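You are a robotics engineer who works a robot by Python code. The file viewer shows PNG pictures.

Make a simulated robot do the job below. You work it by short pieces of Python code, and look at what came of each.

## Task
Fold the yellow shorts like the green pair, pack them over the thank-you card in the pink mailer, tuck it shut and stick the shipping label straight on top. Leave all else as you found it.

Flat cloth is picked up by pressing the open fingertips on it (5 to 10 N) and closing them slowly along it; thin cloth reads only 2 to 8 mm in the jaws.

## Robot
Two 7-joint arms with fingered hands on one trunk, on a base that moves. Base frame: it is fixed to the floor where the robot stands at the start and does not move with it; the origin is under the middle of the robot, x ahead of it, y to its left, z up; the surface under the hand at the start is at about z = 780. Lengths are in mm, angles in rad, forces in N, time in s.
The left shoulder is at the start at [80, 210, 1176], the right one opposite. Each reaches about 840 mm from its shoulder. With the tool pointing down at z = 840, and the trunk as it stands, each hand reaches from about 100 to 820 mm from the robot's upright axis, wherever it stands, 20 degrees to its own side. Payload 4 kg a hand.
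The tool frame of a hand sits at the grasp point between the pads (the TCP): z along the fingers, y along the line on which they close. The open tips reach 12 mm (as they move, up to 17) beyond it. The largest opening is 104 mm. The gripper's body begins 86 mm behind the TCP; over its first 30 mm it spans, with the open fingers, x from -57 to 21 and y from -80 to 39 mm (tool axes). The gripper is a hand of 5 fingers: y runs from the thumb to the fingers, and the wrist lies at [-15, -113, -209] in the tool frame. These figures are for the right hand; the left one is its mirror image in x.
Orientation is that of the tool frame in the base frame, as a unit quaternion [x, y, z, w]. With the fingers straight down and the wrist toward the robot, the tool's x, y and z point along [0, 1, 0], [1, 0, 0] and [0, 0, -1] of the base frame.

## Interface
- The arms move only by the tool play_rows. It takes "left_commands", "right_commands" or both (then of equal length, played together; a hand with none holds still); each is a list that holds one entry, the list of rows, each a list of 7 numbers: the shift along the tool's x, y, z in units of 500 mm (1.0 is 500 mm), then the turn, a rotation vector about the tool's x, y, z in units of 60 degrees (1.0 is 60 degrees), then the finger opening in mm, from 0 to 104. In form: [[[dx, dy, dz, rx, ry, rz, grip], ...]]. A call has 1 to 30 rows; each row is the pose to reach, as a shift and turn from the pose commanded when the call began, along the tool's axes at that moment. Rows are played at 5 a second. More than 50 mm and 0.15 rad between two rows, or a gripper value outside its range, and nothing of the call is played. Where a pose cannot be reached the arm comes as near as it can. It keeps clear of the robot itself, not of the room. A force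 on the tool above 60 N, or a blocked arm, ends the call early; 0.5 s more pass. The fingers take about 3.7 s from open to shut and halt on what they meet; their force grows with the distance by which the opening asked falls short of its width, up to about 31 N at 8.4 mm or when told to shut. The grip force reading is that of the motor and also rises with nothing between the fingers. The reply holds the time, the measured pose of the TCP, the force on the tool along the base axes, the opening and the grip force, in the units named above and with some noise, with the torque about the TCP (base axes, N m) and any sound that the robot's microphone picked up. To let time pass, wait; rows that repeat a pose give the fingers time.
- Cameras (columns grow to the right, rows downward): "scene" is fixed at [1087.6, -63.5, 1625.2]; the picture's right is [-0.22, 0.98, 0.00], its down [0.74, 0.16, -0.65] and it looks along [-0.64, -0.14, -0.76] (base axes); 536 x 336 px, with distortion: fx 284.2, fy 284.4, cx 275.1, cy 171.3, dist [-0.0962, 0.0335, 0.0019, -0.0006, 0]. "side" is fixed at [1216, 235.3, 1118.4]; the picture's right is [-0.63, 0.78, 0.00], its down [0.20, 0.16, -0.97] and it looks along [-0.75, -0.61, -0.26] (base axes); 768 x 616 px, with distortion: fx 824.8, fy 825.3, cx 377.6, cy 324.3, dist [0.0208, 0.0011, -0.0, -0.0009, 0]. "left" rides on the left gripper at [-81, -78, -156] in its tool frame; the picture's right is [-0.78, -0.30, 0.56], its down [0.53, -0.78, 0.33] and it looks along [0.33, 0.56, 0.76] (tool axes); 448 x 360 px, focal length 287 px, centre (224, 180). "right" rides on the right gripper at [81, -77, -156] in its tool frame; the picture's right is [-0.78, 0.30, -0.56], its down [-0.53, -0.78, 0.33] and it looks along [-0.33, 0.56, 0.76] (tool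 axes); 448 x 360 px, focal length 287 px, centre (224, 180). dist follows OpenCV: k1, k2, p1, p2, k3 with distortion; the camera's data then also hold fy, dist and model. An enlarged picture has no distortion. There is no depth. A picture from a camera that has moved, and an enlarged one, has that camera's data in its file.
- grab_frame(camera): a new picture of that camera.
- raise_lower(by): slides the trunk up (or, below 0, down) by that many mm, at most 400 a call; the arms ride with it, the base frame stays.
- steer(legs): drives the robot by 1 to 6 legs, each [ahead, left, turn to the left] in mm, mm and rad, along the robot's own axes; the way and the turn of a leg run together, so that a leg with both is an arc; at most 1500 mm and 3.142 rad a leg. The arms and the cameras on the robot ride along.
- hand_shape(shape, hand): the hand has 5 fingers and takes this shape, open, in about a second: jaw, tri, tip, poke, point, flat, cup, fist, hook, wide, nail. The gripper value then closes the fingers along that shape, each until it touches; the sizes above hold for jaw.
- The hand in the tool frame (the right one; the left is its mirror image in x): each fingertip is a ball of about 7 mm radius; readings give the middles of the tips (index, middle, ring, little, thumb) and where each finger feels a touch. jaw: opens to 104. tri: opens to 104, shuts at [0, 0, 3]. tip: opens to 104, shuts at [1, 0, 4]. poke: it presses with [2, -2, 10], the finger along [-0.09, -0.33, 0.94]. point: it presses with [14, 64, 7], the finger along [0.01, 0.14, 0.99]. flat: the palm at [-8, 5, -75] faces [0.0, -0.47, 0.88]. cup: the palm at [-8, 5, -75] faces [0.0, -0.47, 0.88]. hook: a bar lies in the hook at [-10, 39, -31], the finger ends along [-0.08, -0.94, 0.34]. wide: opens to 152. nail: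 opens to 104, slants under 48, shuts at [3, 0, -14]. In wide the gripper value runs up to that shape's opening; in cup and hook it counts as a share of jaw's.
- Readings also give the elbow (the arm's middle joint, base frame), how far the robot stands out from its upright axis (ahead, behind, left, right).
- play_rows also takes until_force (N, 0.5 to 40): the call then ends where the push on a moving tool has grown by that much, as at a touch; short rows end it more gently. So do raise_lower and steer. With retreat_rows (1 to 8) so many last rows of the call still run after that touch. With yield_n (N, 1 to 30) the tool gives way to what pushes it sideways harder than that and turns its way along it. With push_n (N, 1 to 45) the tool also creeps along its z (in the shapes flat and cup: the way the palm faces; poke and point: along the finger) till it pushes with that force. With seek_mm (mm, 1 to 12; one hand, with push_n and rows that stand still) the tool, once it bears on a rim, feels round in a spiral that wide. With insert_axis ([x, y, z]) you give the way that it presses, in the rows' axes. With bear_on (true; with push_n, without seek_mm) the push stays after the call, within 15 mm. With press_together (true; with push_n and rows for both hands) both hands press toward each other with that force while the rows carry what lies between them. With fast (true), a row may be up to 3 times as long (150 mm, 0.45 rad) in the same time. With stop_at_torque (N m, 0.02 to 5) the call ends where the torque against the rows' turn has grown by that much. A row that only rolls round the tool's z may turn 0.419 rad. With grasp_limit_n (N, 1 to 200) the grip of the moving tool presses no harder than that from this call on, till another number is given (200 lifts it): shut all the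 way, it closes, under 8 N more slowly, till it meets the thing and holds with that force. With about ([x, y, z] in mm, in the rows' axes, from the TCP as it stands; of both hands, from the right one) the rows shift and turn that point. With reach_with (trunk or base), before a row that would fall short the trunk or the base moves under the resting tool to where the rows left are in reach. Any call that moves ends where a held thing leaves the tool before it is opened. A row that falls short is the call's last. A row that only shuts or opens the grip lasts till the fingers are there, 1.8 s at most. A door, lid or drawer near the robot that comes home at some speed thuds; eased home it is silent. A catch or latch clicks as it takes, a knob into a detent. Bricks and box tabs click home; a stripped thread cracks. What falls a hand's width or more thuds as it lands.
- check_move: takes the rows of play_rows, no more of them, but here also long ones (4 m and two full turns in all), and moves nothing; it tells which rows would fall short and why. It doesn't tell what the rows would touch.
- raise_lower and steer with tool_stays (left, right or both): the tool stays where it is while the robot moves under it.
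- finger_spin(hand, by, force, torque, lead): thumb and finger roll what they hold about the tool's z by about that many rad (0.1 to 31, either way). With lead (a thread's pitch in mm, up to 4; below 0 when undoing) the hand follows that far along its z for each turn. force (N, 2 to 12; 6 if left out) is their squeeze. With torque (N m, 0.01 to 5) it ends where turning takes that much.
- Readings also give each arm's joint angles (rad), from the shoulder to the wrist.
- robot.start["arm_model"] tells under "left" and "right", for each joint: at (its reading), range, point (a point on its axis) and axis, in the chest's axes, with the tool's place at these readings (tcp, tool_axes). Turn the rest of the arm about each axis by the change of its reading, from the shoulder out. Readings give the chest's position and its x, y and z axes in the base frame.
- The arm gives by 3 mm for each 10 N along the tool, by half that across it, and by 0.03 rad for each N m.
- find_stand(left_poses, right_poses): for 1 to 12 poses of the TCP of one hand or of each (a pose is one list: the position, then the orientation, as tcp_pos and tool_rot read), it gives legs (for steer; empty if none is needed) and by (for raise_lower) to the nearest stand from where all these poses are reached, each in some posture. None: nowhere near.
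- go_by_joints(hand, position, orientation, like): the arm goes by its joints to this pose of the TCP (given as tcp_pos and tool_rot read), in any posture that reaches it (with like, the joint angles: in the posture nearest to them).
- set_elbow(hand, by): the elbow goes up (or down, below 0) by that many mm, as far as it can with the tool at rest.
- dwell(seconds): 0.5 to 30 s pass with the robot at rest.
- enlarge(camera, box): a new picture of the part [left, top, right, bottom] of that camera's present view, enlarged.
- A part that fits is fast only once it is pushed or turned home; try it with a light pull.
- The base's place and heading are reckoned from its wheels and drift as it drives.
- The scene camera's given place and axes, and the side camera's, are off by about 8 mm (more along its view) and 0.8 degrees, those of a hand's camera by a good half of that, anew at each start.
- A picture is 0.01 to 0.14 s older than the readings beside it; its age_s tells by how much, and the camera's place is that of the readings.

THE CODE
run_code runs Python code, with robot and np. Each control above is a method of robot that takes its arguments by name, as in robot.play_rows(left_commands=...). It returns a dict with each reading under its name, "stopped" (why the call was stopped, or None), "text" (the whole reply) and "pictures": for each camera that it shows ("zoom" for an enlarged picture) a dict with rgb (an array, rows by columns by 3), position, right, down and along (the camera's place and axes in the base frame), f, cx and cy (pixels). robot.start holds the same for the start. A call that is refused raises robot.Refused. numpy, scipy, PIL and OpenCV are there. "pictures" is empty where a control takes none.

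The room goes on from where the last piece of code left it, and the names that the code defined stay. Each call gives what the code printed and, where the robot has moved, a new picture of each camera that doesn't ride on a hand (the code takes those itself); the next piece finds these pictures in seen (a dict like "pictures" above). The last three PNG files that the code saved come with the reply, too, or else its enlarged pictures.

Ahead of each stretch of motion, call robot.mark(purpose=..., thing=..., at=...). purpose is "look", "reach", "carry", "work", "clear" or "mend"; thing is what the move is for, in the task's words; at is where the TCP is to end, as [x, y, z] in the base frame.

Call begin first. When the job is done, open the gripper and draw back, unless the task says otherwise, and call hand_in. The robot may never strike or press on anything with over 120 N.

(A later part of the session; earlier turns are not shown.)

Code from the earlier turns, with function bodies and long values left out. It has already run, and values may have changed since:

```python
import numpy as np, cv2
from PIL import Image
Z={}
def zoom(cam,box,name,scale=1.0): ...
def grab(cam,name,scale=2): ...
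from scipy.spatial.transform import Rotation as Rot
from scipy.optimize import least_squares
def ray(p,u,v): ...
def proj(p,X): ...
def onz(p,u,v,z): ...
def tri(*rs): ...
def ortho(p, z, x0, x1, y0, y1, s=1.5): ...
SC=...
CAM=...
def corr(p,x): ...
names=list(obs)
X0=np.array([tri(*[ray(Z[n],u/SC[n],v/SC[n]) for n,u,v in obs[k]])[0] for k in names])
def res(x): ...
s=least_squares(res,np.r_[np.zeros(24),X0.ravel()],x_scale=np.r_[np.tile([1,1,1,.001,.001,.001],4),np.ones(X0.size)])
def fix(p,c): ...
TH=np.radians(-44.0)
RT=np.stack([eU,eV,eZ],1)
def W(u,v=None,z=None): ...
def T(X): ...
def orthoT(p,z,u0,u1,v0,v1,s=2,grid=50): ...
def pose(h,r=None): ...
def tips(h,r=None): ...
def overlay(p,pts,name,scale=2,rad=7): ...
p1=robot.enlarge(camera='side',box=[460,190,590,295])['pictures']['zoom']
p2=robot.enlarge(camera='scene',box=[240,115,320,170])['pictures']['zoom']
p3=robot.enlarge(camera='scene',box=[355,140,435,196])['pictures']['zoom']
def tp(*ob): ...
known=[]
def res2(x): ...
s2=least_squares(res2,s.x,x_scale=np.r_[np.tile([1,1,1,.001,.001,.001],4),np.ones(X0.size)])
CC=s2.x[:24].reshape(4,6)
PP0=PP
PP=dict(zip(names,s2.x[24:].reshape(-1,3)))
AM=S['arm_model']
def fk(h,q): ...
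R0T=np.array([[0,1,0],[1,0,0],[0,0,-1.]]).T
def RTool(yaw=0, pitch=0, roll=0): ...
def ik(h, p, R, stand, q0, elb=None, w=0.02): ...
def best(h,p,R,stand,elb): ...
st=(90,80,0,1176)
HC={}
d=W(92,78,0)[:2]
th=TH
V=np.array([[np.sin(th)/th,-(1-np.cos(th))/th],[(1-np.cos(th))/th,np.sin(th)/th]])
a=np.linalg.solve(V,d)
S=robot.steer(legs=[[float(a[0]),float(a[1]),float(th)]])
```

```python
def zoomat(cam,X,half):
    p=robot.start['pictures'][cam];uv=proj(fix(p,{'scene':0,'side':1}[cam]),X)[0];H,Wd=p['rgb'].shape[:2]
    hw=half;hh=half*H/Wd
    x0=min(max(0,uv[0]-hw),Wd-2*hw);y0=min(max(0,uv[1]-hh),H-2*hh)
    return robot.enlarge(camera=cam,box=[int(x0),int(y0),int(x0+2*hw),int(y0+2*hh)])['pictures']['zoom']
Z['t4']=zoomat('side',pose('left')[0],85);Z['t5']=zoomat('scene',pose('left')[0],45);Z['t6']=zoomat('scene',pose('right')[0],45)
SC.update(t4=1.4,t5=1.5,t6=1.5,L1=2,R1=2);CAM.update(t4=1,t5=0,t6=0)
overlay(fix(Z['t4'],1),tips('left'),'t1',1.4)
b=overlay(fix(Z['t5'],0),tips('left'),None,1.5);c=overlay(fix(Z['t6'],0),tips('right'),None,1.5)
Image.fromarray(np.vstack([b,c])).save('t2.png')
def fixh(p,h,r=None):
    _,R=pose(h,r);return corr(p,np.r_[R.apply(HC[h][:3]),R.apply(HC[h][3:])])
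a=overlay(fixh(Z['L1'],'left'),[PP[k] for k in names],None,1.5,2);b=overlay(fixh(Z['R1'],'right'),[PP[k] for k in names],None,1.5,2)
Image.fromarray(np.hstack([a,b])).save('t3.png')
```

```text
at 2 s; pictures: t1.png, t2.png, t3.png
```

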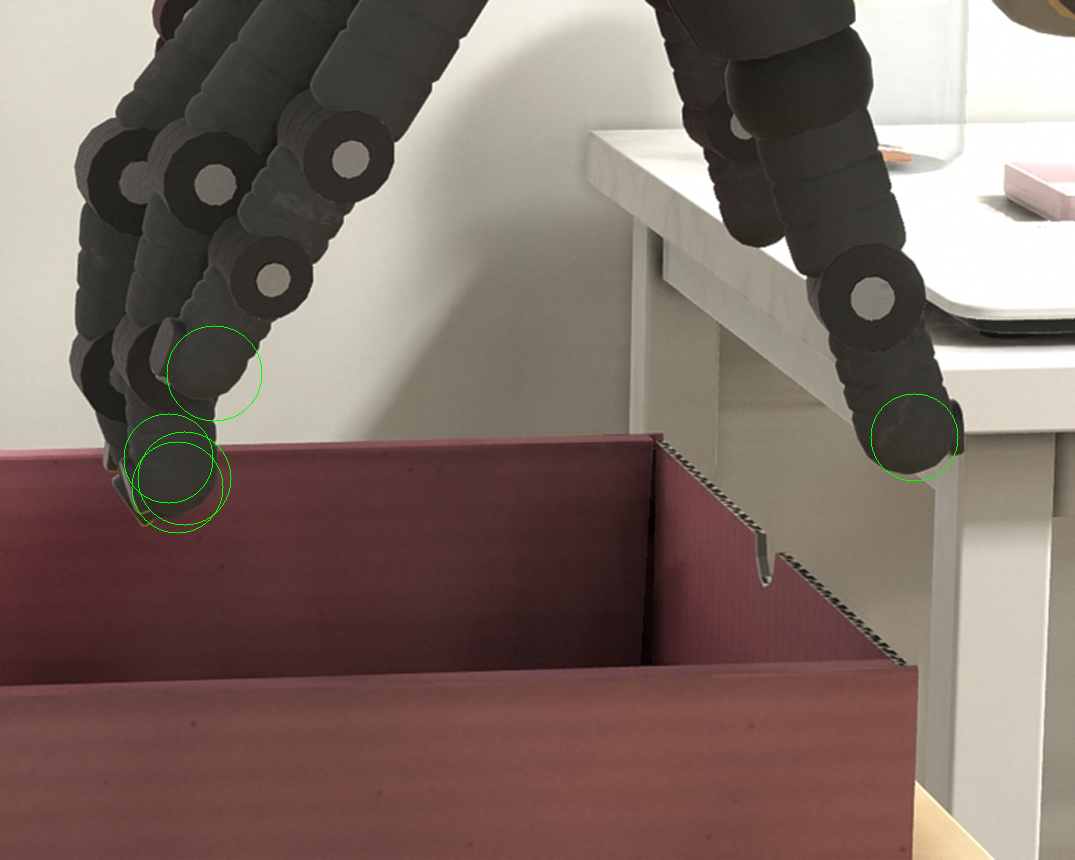

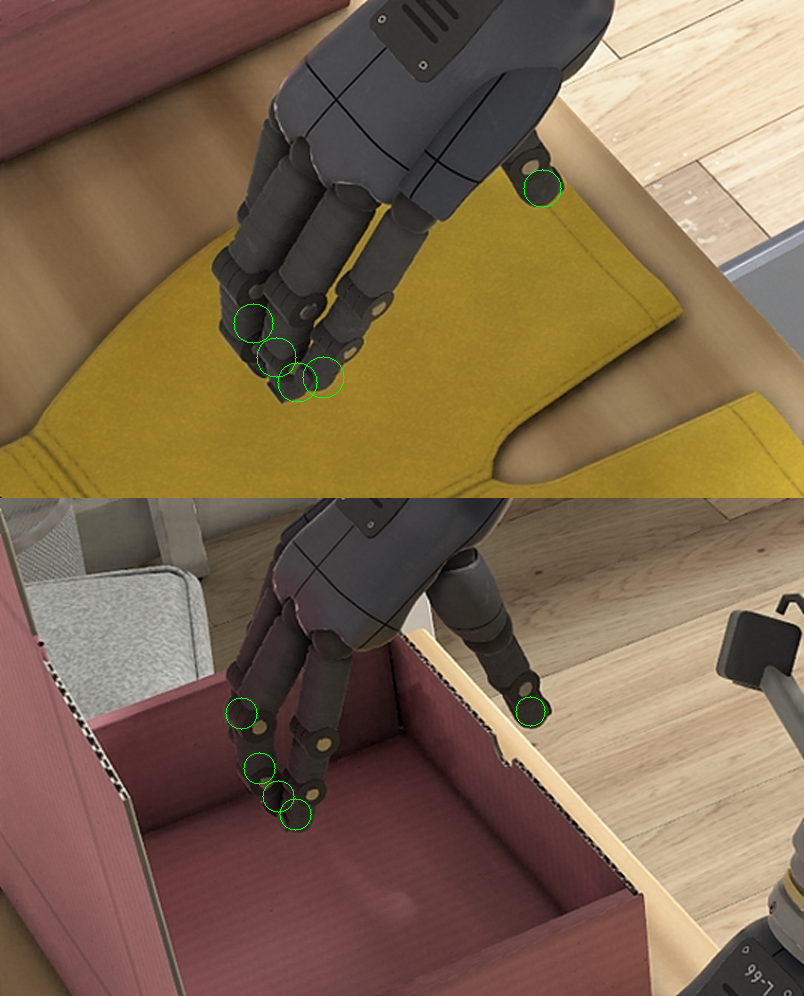

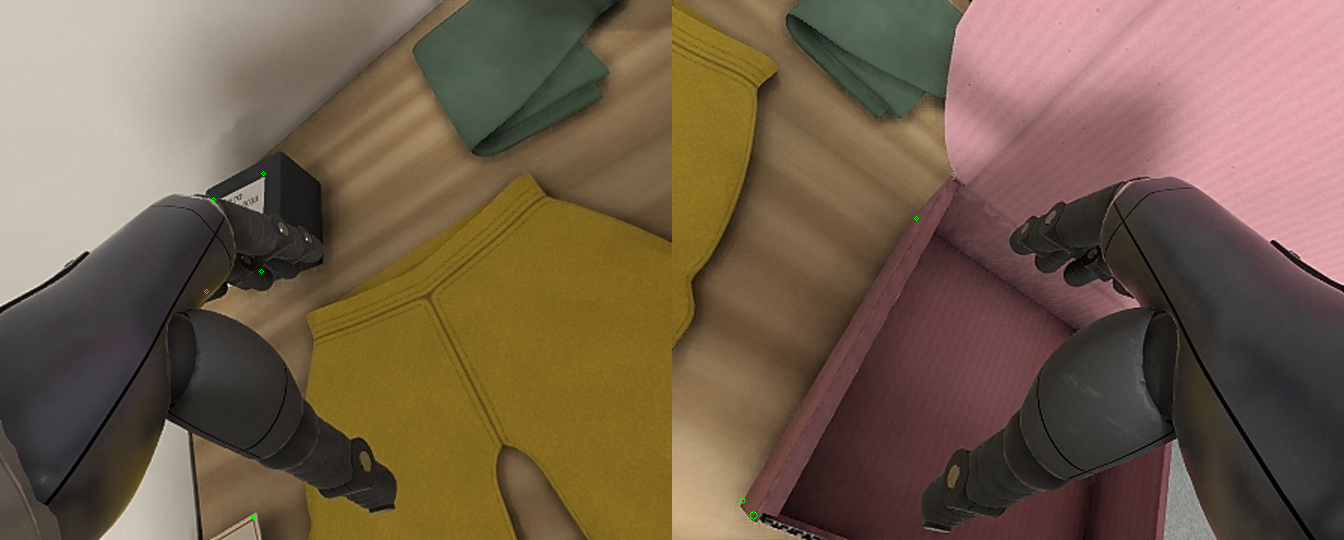

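```python
FP={n:fix(Z[n],CAM[n]) for n in CAM}
FP['L1']=fixh(Z['L1'],'left');FP['R1']=fixh(Z['R1'],'right')
def tp(*ob): 
    X,e=tri(*[ray(FP[n],u/SC[n],v/SC[n]) for n,u,v in ob]);return T(X).round(1),e.round(1)
def tz(n,u,v,z): return T(onz(FP[n],u/SC[n],v/SC[n],z)).round(1)
print('waistR',tp(('y1',190,312),('L1',703,231),('R1',141,96)))
print('bandR',tp(('y1',232,289),('L1',729,261),('R1',114,118)))
print('T',tp(('y1',353,418),('L1',573,396)))
print('crotch',tp(('y1',533,319),('L1',673,594),('Ry',528,543)))
print('waistL',tp(('y1',380,612),('L1',410,420)))
print('hemR',tz('y1',507,57,787),'jog',tp(('y1',390,139),('R1',24,374)),tz('y1',400,118,787))
print('hem inner',tz('y1',657,213,784),tz('y1',707,265,784))
Image.fromarray(orthoT(FP['y1'],788,340,760,-20,560,1.9)).save('oy.png')

# ---------- motion helpers (table frame) ----------
RTR=Rot.from_matrix(RT)
CMD={}
def meas(h,r=None):
    p,R=pose(h,r);return T(p),(RTR.inv()*R).as_matrix()
def sync(h,g=None):
    p,R=meas(h);CMD[h]=[p,R,CMD[h][2] if g is None else g]
for h in('left','right'): sync(h,104.)
def torow(h,p,R,g,base=None):
    p0,R0=(base or CMD[h])[:2]
    return [float(x) for x in np.r_[R0.T@(np.array(p)-p0)/500,Rot.from_matrix(R0.T@R).as_rotvec()/np.radians(60),g]]
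from scipy.interpolate import PchipInterpolator
def dense(h,wps,N=400,start=None):
    # smooth curve through way points (p,R,g); knots spaced by the slower of shift/turn
    w=[start or CMD[h]]+[list(a) for a in wps]
    for i in range(1,len(w)):
        for k in range(3):
            if w[i][k] is None: w[i][k]=w[i-1][k]
    d=[max(np.linalg.norm(np.array(b[0])-a[0]),330*Rot.from_matrix(a[1].T@b[1]).magnitude(),1e-3) for a,b in zip(w,w[1:])]
    t=np.r_[0,np.cumsum(d)];L=t[-1];t=t/L
    qs=[Rot.from_matrix(a[1]).as_quat() for a in w]
    for i in range(1,len(qs)):
        if qs[i]@qs[i-1]<0: qs[i]=-qs[i]
    f=PchipInterpolator(t,np.array([np.r_[a[0],q,a[2]] for a,q in zip(w,qs)]))
    def F(s):
        x=f(s);return x[:3],Rot.from_quat(x[3:7]).as_matrix(),float(np.clip(x[7],0,152))
    return F,L
def ease(n,a=0.25):
    x=(np.arange(n)+.5)/n;v=np.minimum(1,np.minimum(x,1-x)/a*0.8+0.2);return np.cumsum(v)/v.sum()
def plan(step=38,n=None,**hw):
    Fs={h:dense(h,w) for h,w in hw.items()}
    n0=n or max(2,int(np.ceil(max(L for F,L in Fs.values())/step*1.25)))
    for n in range(n0,200):
        P={h:[F(min(s,1)) for s in ease(n)] for h,(F,L) in Fs.items()};ok=True
        for h in P:
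            q=[CMD[h]]+P[h]
            for a,b in zip(q,q[1:]):
                if np.linalg.norm(b[0]-a[0])>48 or Rot.from_matrix(a[1].T@b[1]).magnitude()>0.145: ok=False
        if ok: return P
def rowsof(P): return {h+'_commands':[[torow(h,*a) for a in P[h]]] for h in P}
def chk(P):
    n=len(next(iter(P.values())))
    if n>30: 
        idx=np.linspace(0,n-1,30).round().astype(int);P={h:[P[h][i] for i in idx] for h in P}
    r=robot.check_move(**rowsof(P));print(n,'rows;',r['text']);return r
def show(hs=('left','right')):
    print('t',S['t'],'stopped:',S['stopped'])
    for h in hs:
        p,R=meas(h);print(h,p.round(1),'err',(p-CMD[h][0]).round(1),round(Rot.from_matrix(R.T@CMD[h][1]).magnitude(),3),'F',T(S[h+'_contact_force']).round(1),'grip',S[h+'_grip_width'],S[h+'_gripper_force'],'elb',T(S[h+'_elbow']).round(),'q',np.array(S[h+'_joint angles']).round(2))
    std=('t:','left_','right_','trunk','robot x','stands','chest')
    for l in S['text'].split('\n'):
        if not l.startswith(std) or 'touch' in l or 'feel' in l: print('  |',l)
def play(P,quiet=False,**kw):
    global S
    n=len(next(iter(P.values())))
    for i in range(0,n,30):
        Q={h:P[h][i:i+30] for h in P}
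        S=robot.play_rows(**rowsof(Q),**kw)
        for h in Q: CMD[h]=list(Q[h][-1])
        if S['stopped'] or 'push_n' in kw or 'yield_n' in kw:
            if not quiet: show(list(P))
            for h in Q: sync(h)
            return S
    if not quiet: show(list(P))
    return S
def mark(purpose,thing,at): robot.mark(purpose=purpose,thing=thing,at=[float(x) for x in W(at).round()])
P=plan(left=[((660,140,880),RTool(-80),60),((672,122,815),RTool(-90),50)],right=[((450,10,930),RTool(70),60),((440,40,815),RTool(90),50)])
chk(P)
```

```text
waistR (array([701.1,  97.4, 785.8]), array([0.6, 1.4, 1.4]))
bandR (array([672. ,  97.1, 788.6]), array([0.5, 0.9, 0.8]))
T (array([651.5, 220.7, 783.5]), array([0.3, 0.3]))
crotch (array([521.2, 219.7, 783.5]), array([0.4, 1.1, 0.9]))
waistL (array([700.5, 341.3, 791. ]), array([0.4, 0.4]))
hemR [414.3  18.3 787. ] jog (array([523.2,  40.9, 786.9]), array([0.8, 0.8])) [508.4  27.3 787. ]
hem inner [406.1 193.3 784. ] [404.1 246.3 784. ]
18 rows; every row is in reach
left fingertips at the last pose, as now bent (base frame): [[524.0, -416.0, 812.0], [535.0, -428.0, 811.0], [547.0, -441.0, 815.0], [560.0, -449.0, 834.0], [609.0, -336.0, 813.0]]
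right fingertips at the last pose, as now bent (base frame): [[380.0, -230.0, 812.0], [393.0, -241.0, 811.0], [406.0, -253.0, 815.0], [415.0, -265.0, 834.0], [304.0, -318.0, 813.0]]
at 2 s; pictures: scene, side, oy.png
```

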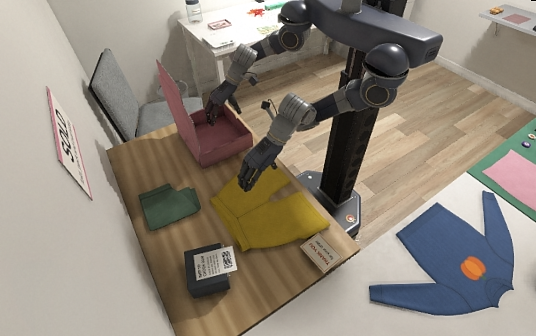

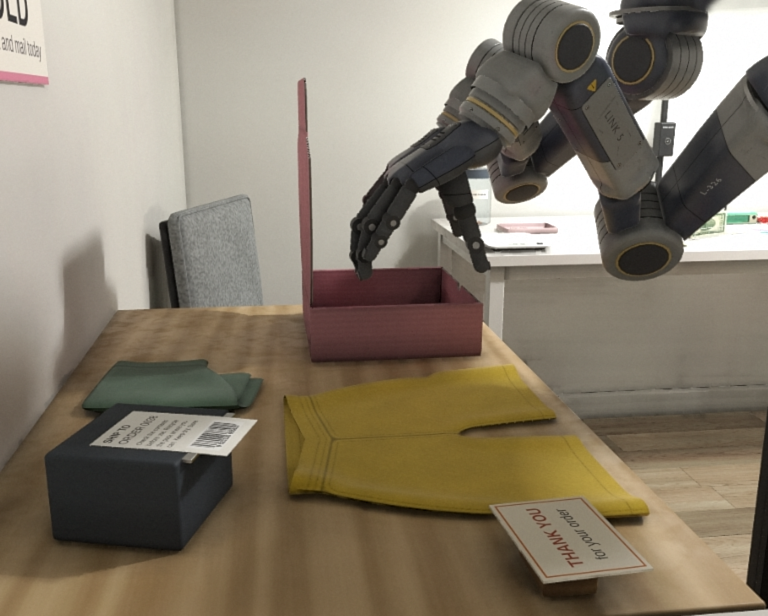

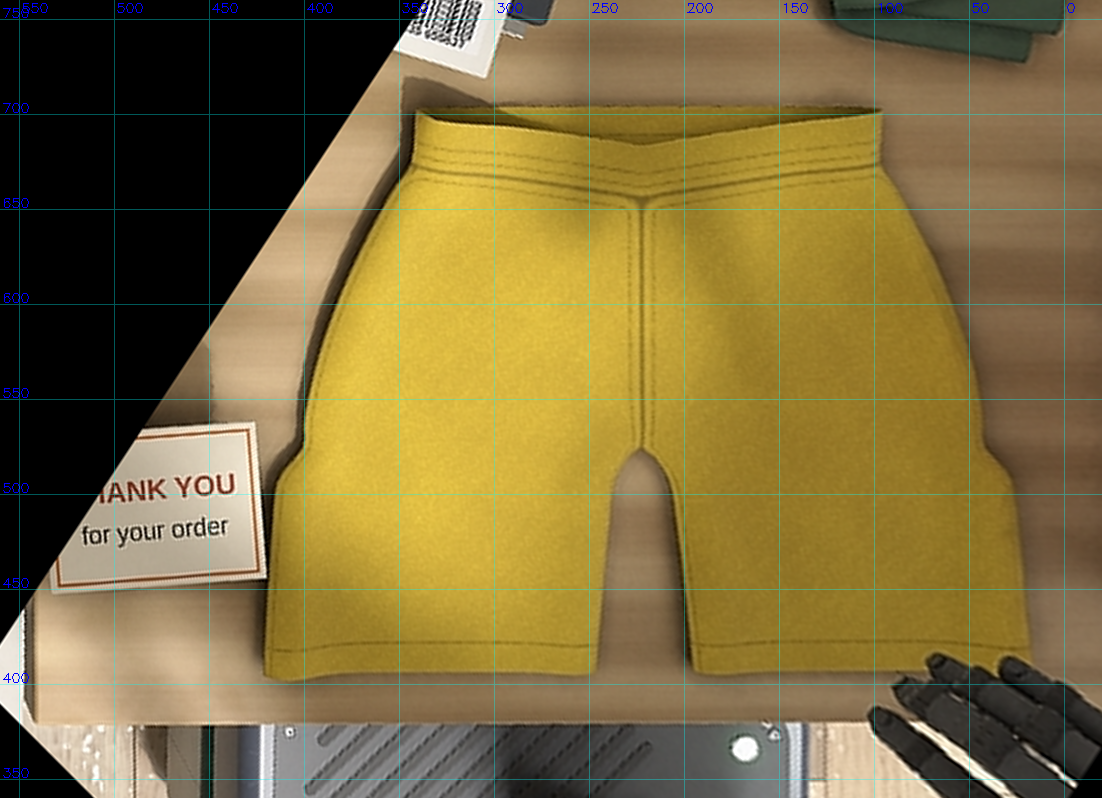

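```python
def stand():
    x,y,hd=S['robot x, y, heading'];c=T(S['chest position']);a=np.degrees(hd-TH)
    o=c-Rot.from_euler('z',a,degrees=True).apply([2.6,-1.1,0]);return (o[0],o[1],a,c[2])
def fkT(h,q):
    st=stand();Rs=Rot.from_euler('z',st[2],degrees=True).as_matrix();o=np.array([st[0],st[1],st[3]])+Rs@[2.6,-1.1,0]
    p,R,pts=fk(h,q);return Rs@p+o,Rs@R,pts@Rs.T+o
print(stand())
q1,e,pts=ik('left',(668,135,900),RTool(-85),stand(),np.array([0.24,1.13,-1.3,0.69,1.72,-1.18,-1.32]),np.array([380,520,1050.]))
print(q1,e,pts[3])
q0=np.array(S['left_joint angles'])
for s_ in np.linspace(0,1,11):
    p,R,pts=fkT('left',q0+(q1-q0)*s_);print(p.round(),R[:,2].round(2),pts[3].round())
print(S.keys())
r=chk(P);print({k:v for k,v in r.items() if k!='text'})
```

```text
(np.float64(91.28593558486202), np.float64(77.00865219627288), np.float64(0.7416864676228444), np.float64(1176.2))
[ 0.39  1.27 -1.29  0.98  1.71 -1.27 -1.02] 0.06584091230488508 [ 424.27  416.4  1083.76]
[562. 231. 968.] [ 0. -0. -1.] [282.  95. 975.]
[ 621.  179. 1031.] [ 0.22 -0.02 -0.97] [313. 110. 982.]
[ 655.  126. 1090.] [ 0.4  -0.06 -0.92] [343. 130. 989.]
[ 669.   74. 1132.] [ 0.51 -0.11 -0.85] [370. 155. 997.]
[ 670.   29. 1148.] [ 0.56 -0.15 -0.81] [ 394.  185. 1006.]
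[ 666.   -4. 1139.] [ 0.56 -0.17 -0.81] [ 414.  220. 1016.]
[ 662.  -18. 1106.] [ 0.51 -0.17 -0.85] [ 428.  257. 1027.]
[ 660.  -11. 1058.] [ 0.41 -0.13 -0.9 ] [ 436.  296. 1040.]
[ 662.   18. 1004.] [ 0.29 -0.08 -0.95] [ 439.  337. 1054.]
[665.  68. 949.] [ 0.15 -0.03 -0.99] [ 435.  377. 1068.]
[668. 135. 900.] [ 0. -0. -1.] [ 424.  416. 1084.]
dict_keys(['stopped', 'text', 't', 'left_tcp_pos', 'left_tool_rot', 'left_contact_force', 'left_ft_torque', 'left_grip_width', 'left_gripper_force', 'left_shape', 'left_fingertips', 'left_joint angles', 'left_elbow', 'right_tcp_pos', 'right_tool_rot', 'right_contact_force', 'right_ft_torque', 'right_grip_width', 'right_gripper_force', 'right_shape', 'right_fingertips', 'right_joint angles', 'right_elbow', 'trunk travel left (down, up)', 'robot x, y, heading', 'stands out', 'chest position', 'chest axes', 'pictures'])
18 rows; every row is in reach
left fingertips at the last pose, as now bent (base frame): [[524.0, -416.0, 812.0], [535.0, -428.0, 811.0], [547.0, -441.0, 815.0], [560.0, -449.0, 834.0], [609.0, -336.0, 813.0]]
right fingertips at the last pose, as now bent (base frame): [[380.0, -230.0, 812.0], [393.0, -241.0, 811.0], [406.0, -253.0, 815.0], [415.0, -265.0, 834.0], [304.0, -318.0, 813.0]]
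{'stopped': None, 'every row is in reach': '', 'left fingertips at the last pose, as now bent (base frame)': [[524.0, -416.0, 812.0], [535.0, -428.0, 811.0], [547.0, -441.0, 815.0], [560.0, -449.0, 834.0], [609.0, -336.0, 813.0]], 'right fingertips at the last pose, as now bent (base frame)': [[380.0, -230.0, 812.0], [393.0, -241.0, 811.0], [406.0, -253.0, 815.0], [415.0, -265.0, 834.0], [304.0, -318.0, 813.0]], 'pictures': {}}
at 2 s; pictures: scene, side
```

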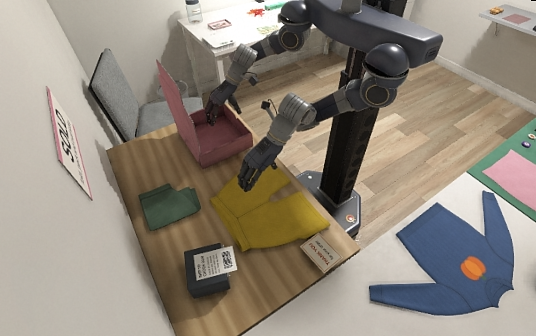

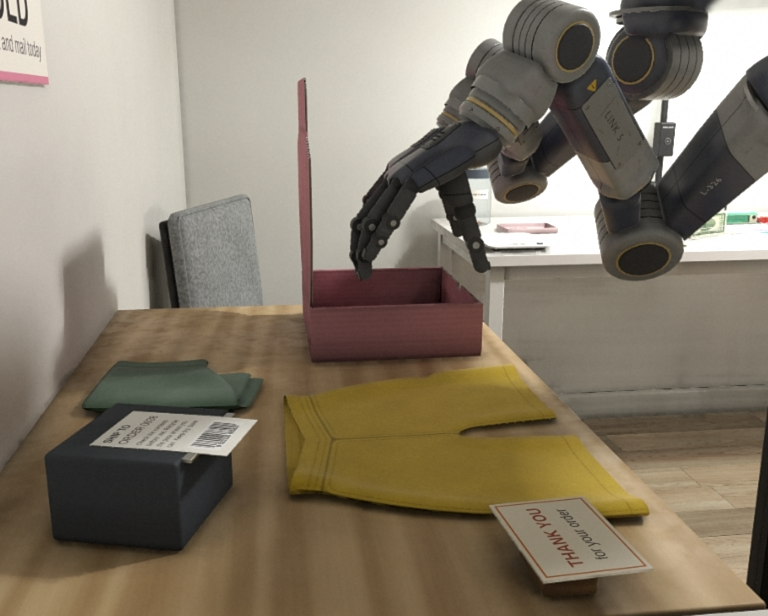

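```python
P=plan(left=[((650,150,905),RTool(-70),52),((668,120,850),RTool(-90),40)],right=[((455,10,925),RTool(65),56),((432,41,850),RTool(90),40)])
chk(P)
mark('reach','yellow shorts',(668,120,850))
play(P)
print(S['left_fingertips'],S['right_fingertips'])
grab('left','L2');grab('right','R2')
```

```text
18 rows; every row is in reach
left fingertips at the last pose, as now bent (base frame): [[520.0, -414.0, 847.0], [531.0, -427.0, 846.0], [543.0, -439.0, 850.0], [556.0, -448.0, 869.0], [605.0, -334.0, 848.0]]
right fingertips at the last pose, as now bent (base frame): [[375.0, -224.0, 847.0], [388.0, -235.0, 846.0], [401.0, -247.0, 850.0], [410.0, -258.0, 869.0], [298.0, -312.0, 848.0]]
t 7.0 stopped: None
left [667.9 120.9 849.6] err [-0.1  0.9 -0.4] 0.005 F [ 0.1  0.1 -1.4] grip 41.3 0.1 elb [ 390.  166. 1012.] q [-0.46  1.04  0.86  0.88 -0.07 -1.77 -1.66]
right [432.2  41.7 850. ] err [ 0.2  0.7 -0. ] 0.003 F [ 1.7 -1.2 -0.3] grip 40.5 0.0 elb [ 308. -331.  993.] q [ 0.91  0.92 -1.64  1.96  1.27 -1.2  -0.57]
  | left joints allow a turn about the tool's z of: [0.698, -3.316]
  | right joints allow a turn about the tool's z of: [1.92, -2.269]
[[-6.0, 26.3, 4.0], [10.7, 27.6, 4.5], [26.5, 28.0, 0.1], [41.9, 30.2, -12.4], [0.0, -27.7, 3.1]] [[6.4, 26.8, 3.6], [-11.3, 27.0, 4.0], [-27.3, 28.2, -0.1], [-43.0, 30.1, -12.2], [-0.1, -28.3, 2.9]]
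at 7 s; pictures: scene, side, L2.png, R2.png
```

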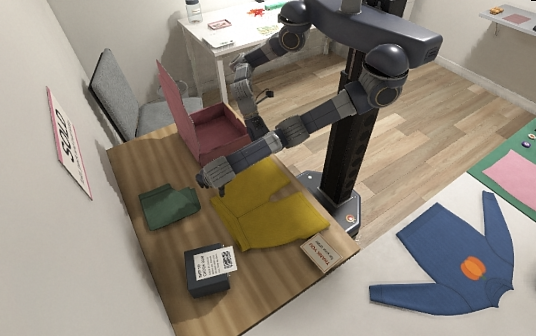

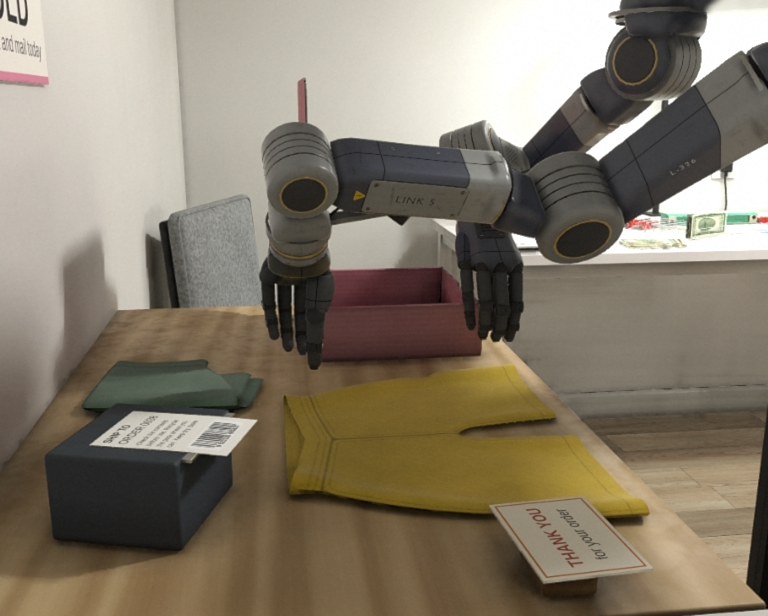

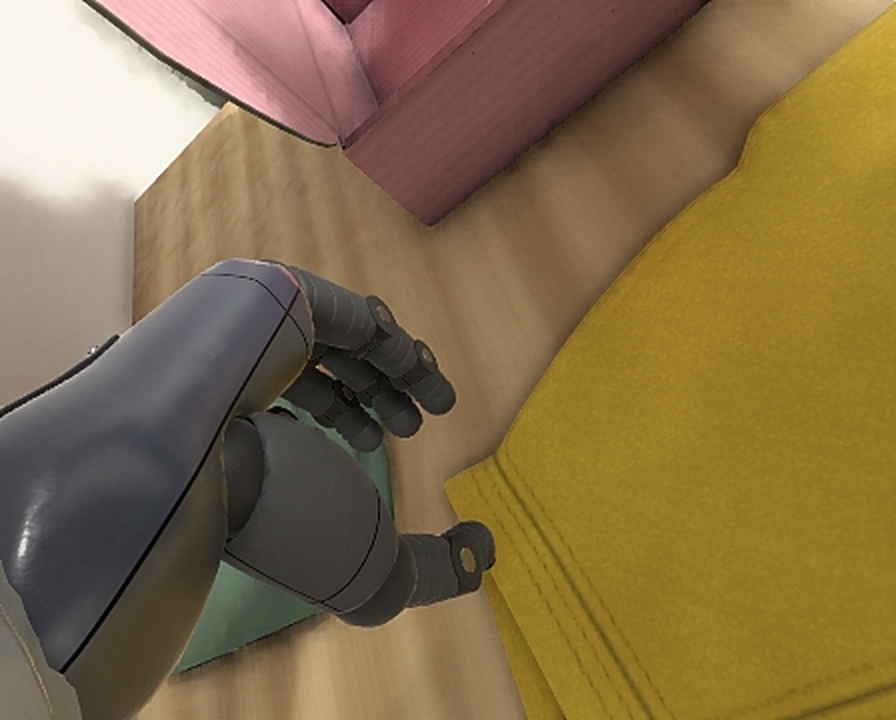

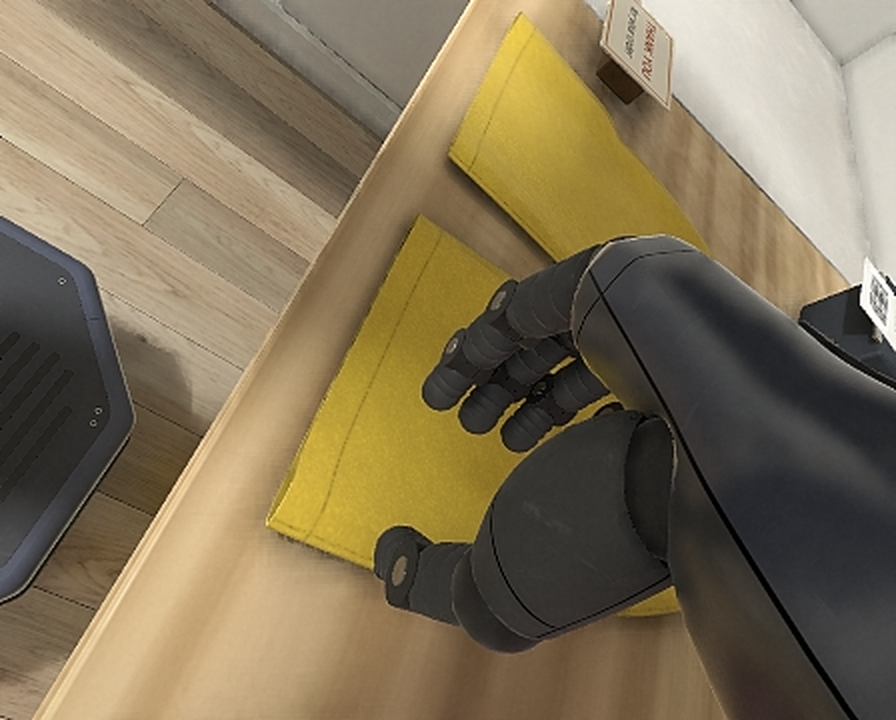

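```python
q0=np.array(S['left_joint angles'])
for el in [(400,330,900),(400,420,980),(420,520,1060)]:
    q1,e,pts=ik('left',(668,120,840),RTool(-90),stand(),np.array([0.1,.9,-.6,0.8,1.2,-1.4,-1.4]),np.array(el,float))
    print(q1,e,pts[3])
    for s_ in np.linspace(0,1,7):
        p,R,pts=fkT('left',q0+(q1-q0)*s_);print('   ',p.round(),R[:,2].round(2),pts[3].round())
print(robot.start['arm_model']['left']['range'])
```

```text
[ 0.03  0.93 -0.36  0.84  0.92 -1.57 -1.29] 0.04019060746235928 [398.96 305.46 981.65]
    [666. 121. 852.] [ 0.01 -0.   -1.  ] [ 391.  167. 1012.]
    [686. 127. 867.] [ 0.07  0.01 -1.  ] [ 397.  189. 1005.]
    [698. 128. 877.] [ 0.11  0.01 -0.99] [401. 212. 999.]
    [701. 127. 879.] [ 0.12  0.01 -0.99] [403. 236. 994.]
    [697. 124. 873.] [ 0.11  0.01 -0.99] [404. 260. 989.]
    [686. 121. 860.] [ 0.07  0.   -1.  ] [402. 283. 985.]
    [668. 120. 840.] [ 0. -0. -1.] [399. 305. 982.]
[ 0.24  1.07 -0.97  0.84  1.41 -1.36 -1.2 ] 0.03986490514030702 [ 415.34  367.67 1021.25]
    [666. 121. 852.] [ 0.01 -0.   -1.  ] [ 391.  167. 1012.]
    [706. 122. 892.] [ 0.15 -0.   -0.99] [ 404.  198. 1010.]
    [726. 117. 918.] [ 0.23 -0.01 -0.97] [ 414.  231. 1009.]
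    [730. 109. 925.] [ 0.26 -0.01 -0.97] [ 420.  265. 1010.]
    [720. 103. 913.] [ 0.23 -0.02 -0.97] [ 422.  300. 1012.]
    [699. 106. 882.] [ 0.14 -0.01 -0.99] [ 421.  334. 1016.]
    [668. 120. 840.] [ 0. -0. -1.] [ 415.  368. 1021.]
[ 0.31  1.26 -1.47  0.84  1.88 -1.16 -1.22] 0.07161156564605098 [ 433.46  398.18 1081.79]
    [666. 121. 852.] [ 0.01 -0.   -1.  ] [ 391.  167. 1012.]
    [722. 107. 920.] [ 0.23 -0.03 -0.97] [ 410.  200. 1018.]
    [745.  84. 967.] [ 0.36 -0.06 -0.93] [ 425.  238. 1025.]
    [742.  63. 979.] [ 0.39 -0.09 -0.92] [ 436.  279. 1036.]
    [725.  56. 954.] [ 0.33 -0.09 -0.94] [ 441.  320. 1049.]
    [699.  74. 904.] [ 0.19 -0.05 -0.98] [ 440.  360. 1064.]
    [668. 120. 840.] [ 0. -0. -1.] [ 433.  398. 1082.]
[[-1.8675, 1.8675], [-1.15192, 2.16421], [-2.56563, 2.56563], [0.03491, 2.56563], [-2.86234, 2.86234], [-2.00713, 2.00713], [-3.00197, 3.00197]]
at 7 s; pictures: none, as the robot has not moved
```

```python
def quat(R): return [float(x) for x in (RTR*Rot.from_matrix(R)).as_quat()]
def gj(h,p,R,like):
    global S
    S=robot.go_by_joints(hand=h,position=[float(x) for x in W(p)],orientation=quat(R),like=[float(x) for x in like])
    CMD[h]=[np.array(p,float),R,CMD[h][2]];show([h])
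q1,e,pts=ik('left',(668,120,840),RTool(-90),stand(),np.array([0.24,1.07,-.97,0.84,1.41,-1.36,-1.2]),np.array([420,470,1030.]))
print(q1,pts[3])
path=[fkT('left',q0+(q1-q0)*s_)[0] for s_ in np.linspace(0,1,9)];print(np.round(path))
assert min(p[1] for p in path)>80
mark('reach','yellow shorts',(668,120,840))
gj('left',(668,120,840),RTool(-90),q1)
P=plan(left=[((668,150,860),None,0),((668,220,875),None,0),((668,305,815),RTool(-90,0,-10),0),((668,340,830),None,0)],right=[((432,90,880),None,0),((432,220,945),None,0),((432,379,830),None,0),((432,415,840),None,0)])
chk(P)
print(RTool(-90,0,-10)[:,2],RTool(-90,10,0)[:,2])
```

```text
[ 0.3   1.19 -1.31  0.84  1.71 -1.23 -1.2 ] [ 427.28  391.4  1059.53]
[[666. 121. 852.]
 [707. 116. 897.]
 [732. 106. 933.]
 [742.  93. 955.]
 [741.  82. 960.]
 [731.  75. 948.]
 [715.  78. 921.]
 [693.  93. 884.]
 [668. 120. 840.]]
Traceback (most recent call last):
  File "code20", line 10, in <module>
    assert min(p[1] for p in path)>80
           ^^^^^^^^^^^^^^^^^^^^^^^^^^
AssertionError
at 7 s; pictures: none, as the robot has not moved
```

```python
q1,e,pts=ik('left',(668,120,840),RTool(-90),stand(),np.array([0.24,1.07,-.97,0.84,1.41,-1.36,-1.2]),np.array([418,450,1005.]))
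print(q1,pts[3])
path=[fkT('left',q0+(q1-q0)*s_)[0] for s_ in np.linspace(0,1,9)];print(np.round(path))
assert min(p[1] for p in path)>80
mark('reach','yellow shorts',(668,120,840))
gj('left',(668,120,840),RTool(-90),q1)
P=plan(left=[((668,150,860),None,0),((668,220,875),None,0),((668,305,815),RTool(-90,0,10),0),((668,340,830),None,0)],right=[((432,90,880),None,0),((432,220,945),None,0),((432,379,830),None,0),((432,415,840),None,0)])
chk(P)
print(RTool(-90,0,10)[:,2],RTool(-90,10,0)[:,2])
```

```text
[ 0.28  1.14 -1.17  0.84  1.58 -1.29 -1.2 ] [ 422.23  383.11 1042.58]
[[666. 121. 852.]
 [703. 120. 891.]
 [726. 113. 922.]
 [737. 104. 941.]
 [737.  94. 946.]
 [729.  89. 935.]
 [714.  90. 912.]
 [694. 100. 879.]
 [668. 120. 840.]]
t 10.9 stopped: None
left [668.1 119.9 839.8] err [ 0.1 -0.1 -0.2] 0.004 F [-0.4  2.3 -2.7] grip 41.3 0.0 elb [ 418.  381. 1036.] q [ 0.28  1.11 -1.12  0.86  1.53 -1.31 -1.19]
15 rows; every row is in reach
left fingertips at the last pose, as now bent (base frame): [[694.0, -235.0, 825.0], [706.0, -247.0, 828.0], [716.0, -258.0, 835.0], [725.0, -269.0, 849.0], [737.0, -200.0, 827.0]]
right fingertips at the last pose, as now bent (base frame): [[614.0, 23.0, 836.0], [626.0, 11.0, 836.0], [638.0, 1.0, 840.0], [651.0, -9.0, 852.0], [580.0, -21.0, 837.0]]
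[ 0.17  0.   -0.98] [ 0.   -0.17 -0.98]
at 11 s; pictures: scene, side
```

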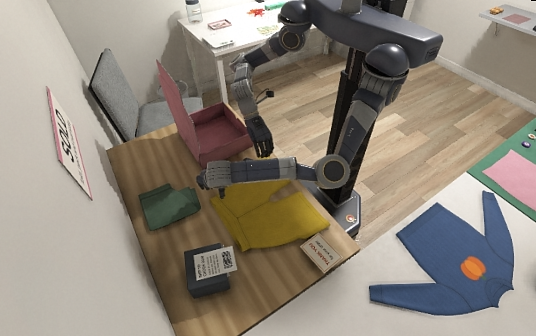

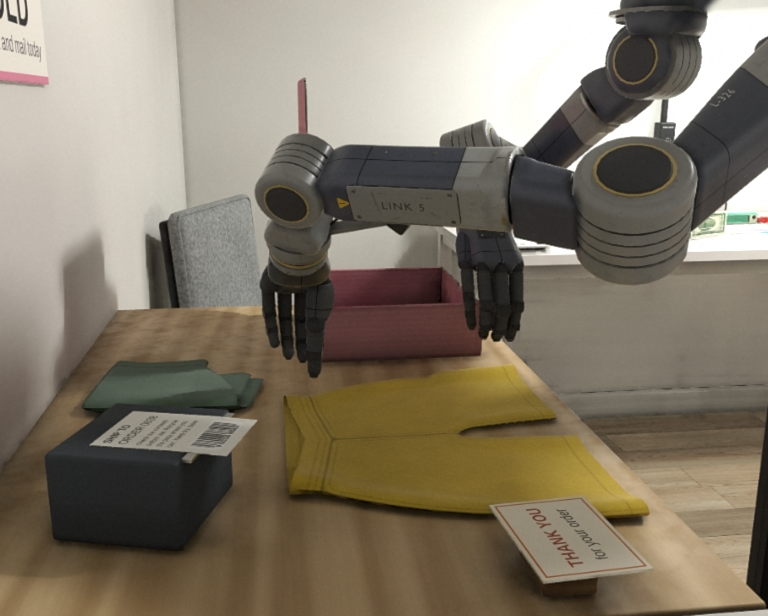

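```python
FP['L2']=fixh(Z['L2'],'left');FP['R2']=fixh(Z['R2'],'right');SC.update(L2=2,R2=2)
print(tz('R2',267,524,787),tz('R2',370,567,787),tz('L2',445,483,786),tz('L2',497,453,788))
mark('reach','yellow shorts',(670,118,794))
play(plan(step=18,left=[((670,118,799),RTool(-90),40)],right=[((432,41,799),RTool(90),40)]))
def hold(n,hs,g=None):
    return {h:[(CMD[h][0],CMD[h][1],CMD[h][2] if g is None else g)]*n for h in hs}
play(hold(5,('left','right')),push_n=7)
grab('left','L3');grab('right','R3')
```

```text
[406.1  17.1 787. ] [450.2  19.8 787. ] [702.4  96.  786. ] [671.4  97.5 788. ]
t 12.2 stopped: None
left [670.1 118.3 798.7] err [ 0.1  0.3 -0.3] 0.004 F [-0.2  0.4 -0.1] grip 41.3 0.1 elb [ 414.  368. 1022.] q [ 0.24  1.06 -1.11  0.76  1.51 -1.25 -1.28]
right [431.6  42.3 798.8] err [-0.4  1.3 -0.2] 0.002 F [-0.6 -0.8  0.8] grip 40.5 0.1 elb [ 290. -328.  979.] q [ 0.96  0.84 -1.78  1.88  1.2  -1.1  -0.67]
  | left joints allow a turn about the tool's z of: [0.524, -3.142]
  | right joints allow a turn about the tool's z of: [4.189, -2.967]
t 13.5 stopped: None
left [670.  118.3 793.6] err [-0.   0.3 -5.4] 0.008 F [-1.7  1.4  8.2] grip 39.2 0.0 elb [ 414.  366. 1021.] q [ 0.22  1.06 -1.1   0.74  1.51 -1.24 -1.3 ]
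right [431.4  42.5 793.3] err [-0.6  1.5 -5.7] 0.006 F [ 0.4 -0.4  6.8] grip 40.8 0.1 elb [ 286. -327.  977.] q [ 0.97  0.83 -1.79  1.86  1.2  -1.08 -0.69]
  | left joints allow a turn about the tool's z of: [0.349, -3.142]
  | right joints allow a turn about the tool's z of: [4.189, -2.967]
at 14 s; pictures: scene, side, L3.png, R3.png
```

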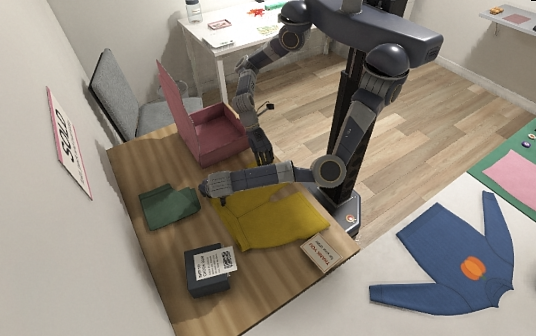

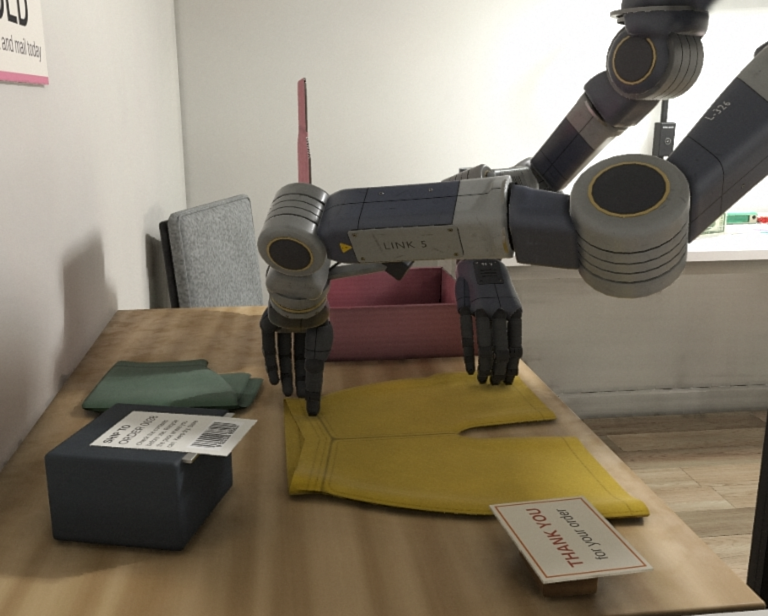

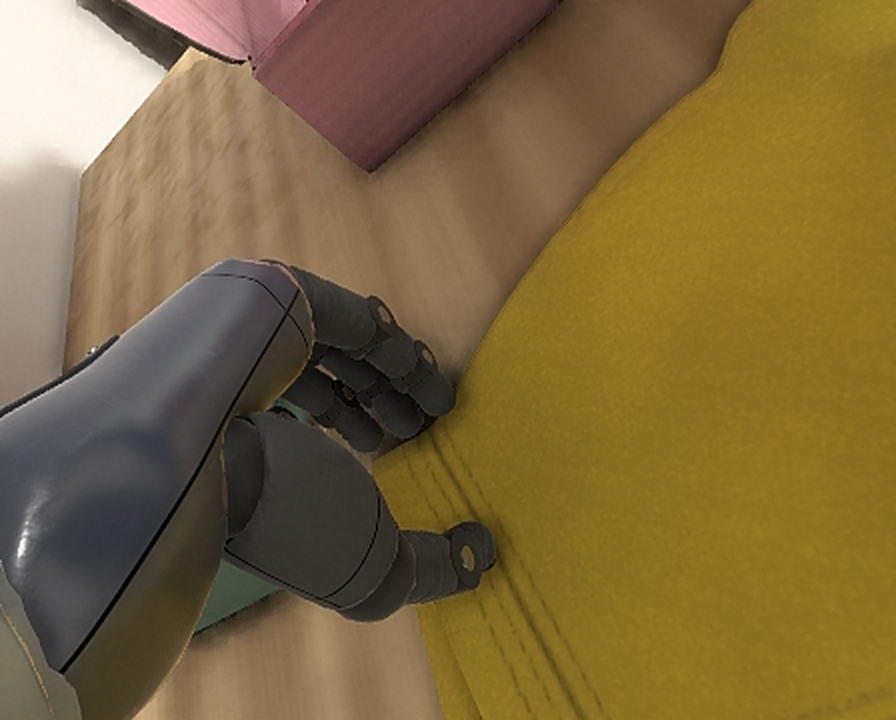

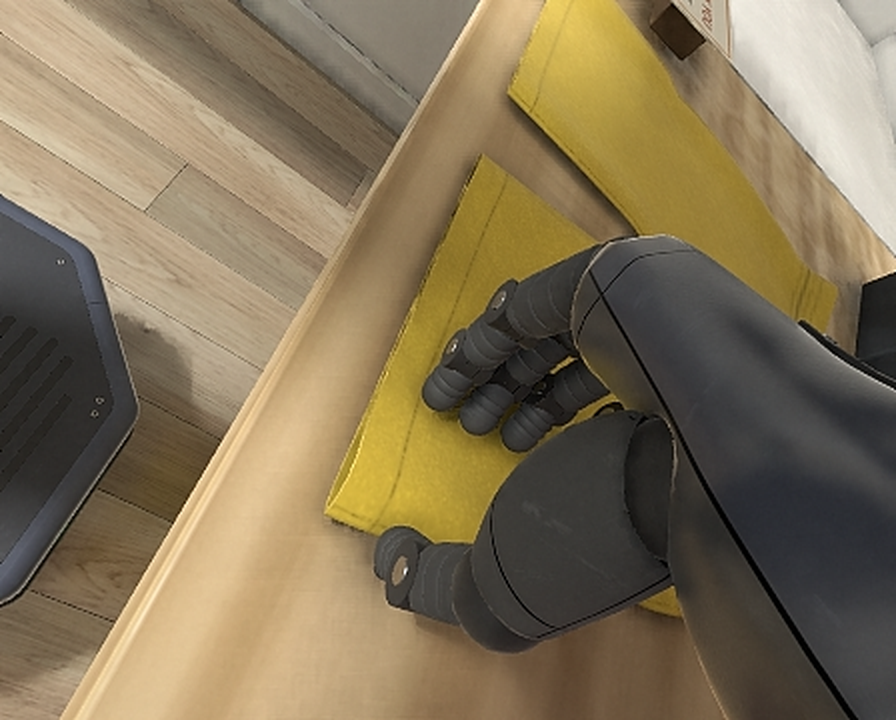

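```python
mark('work','yellow shorts',(670,136,794))
P={h:[(CMD[h][0]+np.array([0,18,0])*min(1,i/10),CMD[h][1],max(0,40-4*i)) for i in range(1,13)] for h in('left','right')}
play(P,push_n=7)
grab('left','L3');grab('right','R3')
```

```text
t 16.4 stopped: None
left [668.4 134.9 793. ] err [-1.5 -1.4 -0.6] 0.015 F [-1.9 -0.8  8.4] grip 7.8 31.2 elb [ 410.  375. 1018.] q [ 0.26  1.05 -1.09  0.74  1.52 -1.27 -1.33]
right [430.6  61.2 792.7] err [-0.8  0.7 -0.6] 0.003 F [ 0.5 -1.7  7.9] grip 4.1 31.3 elb [ 299. -314.  972.] q [ 0.9   0.81 -1.76  1.84  1.16 -1.08 -0.64]
  | left joints allow a turn about the tool's z of: [0.524, -3.316]
  | right joints allow a turn about the tool's z of: [4.189, -2.967]
at 17 s; pictures: scene, side, L3.png, R3.png
```

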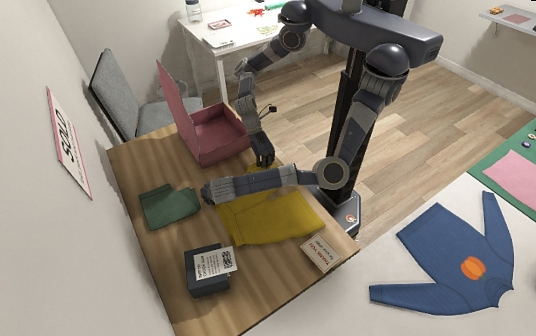

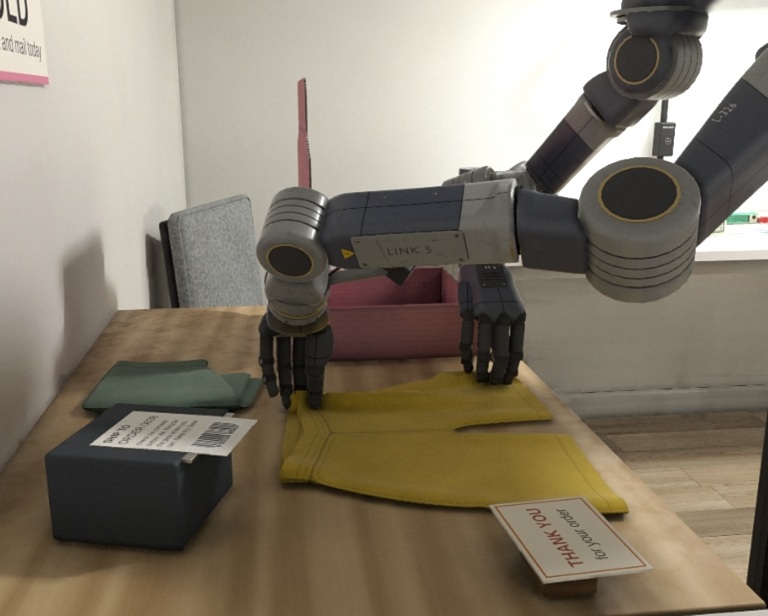

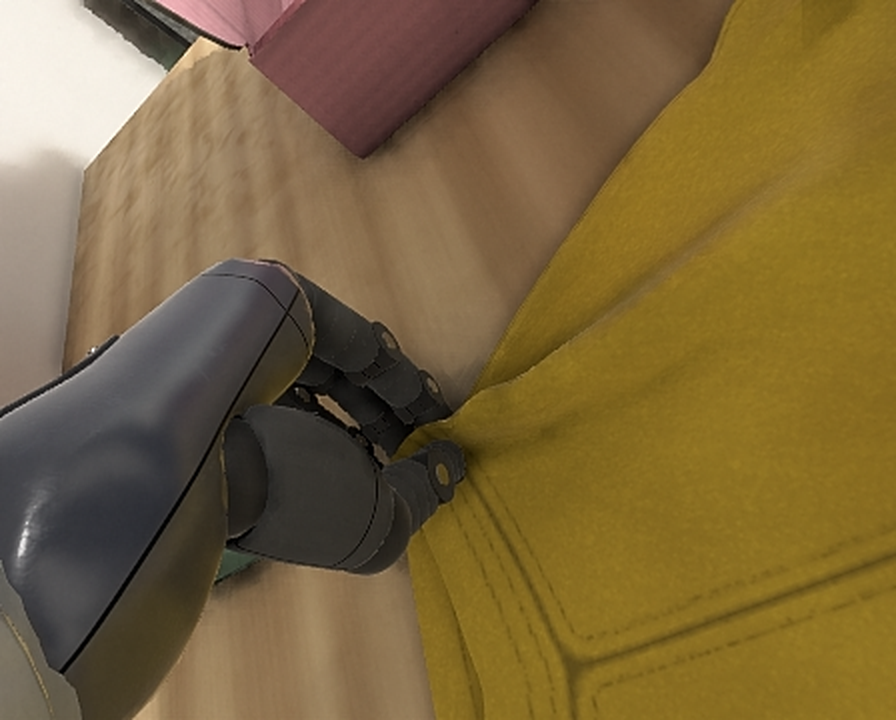

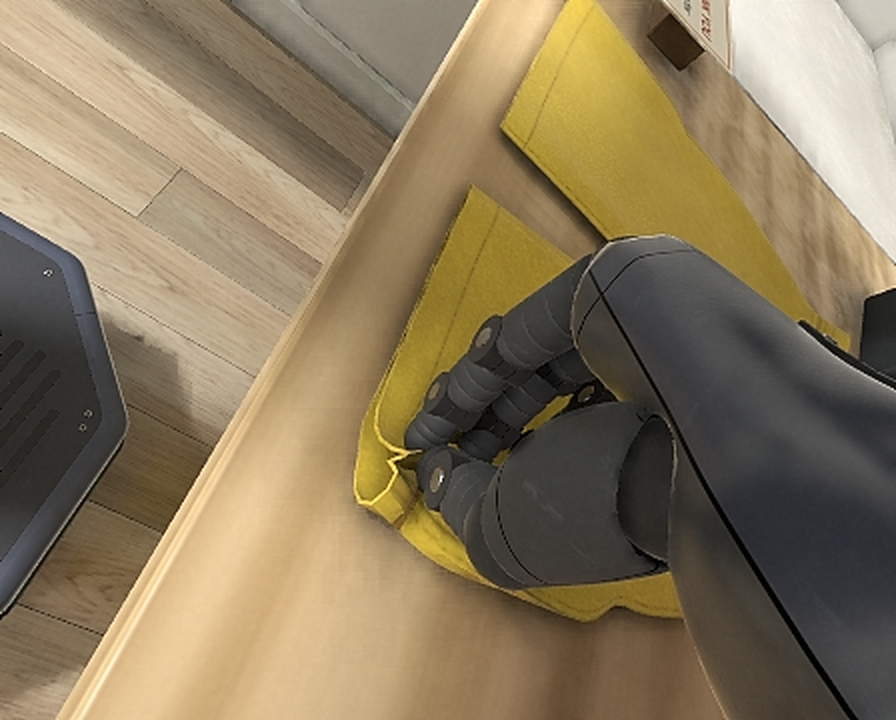

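```python
def zf(cam,box,name,scale=None,save=True):
    r=robot.enlarge(camera=cam,box=[int(b) for b in box]);p=r['pictures']['zoom']
    scale=scale or (1.5 if cam=='side' else 2)
    Z[name]=p;SC[name]=scale
    FP[name]=fix(p,{'scene':0,'side':1}[cam]) if cam in('scene','side') else fixh(p,cam)
    if save: Image.fromarray(p['rgb']).resize((int(p['rgb'].shape[1]*scale),int(p['rgb'].shape[0]*scale)),Image.LANCZOS).save(name+'.png')
    return FP[name]
def gf(h,name):
    grab(h,name);SC[name]=2;FP[name]=fixh(Z[name],h);return FP[name]
p=zf('scene',[195,145,345,260],'y2',save=False)
Image.fromarray(orthoT(p,786,340,760,-20,560,1.9)).save('oy.png')
p=zf('side',[260,330,660,530],'y3')
```

```text
at 17 s; pictures: oy.png, y3.png
```

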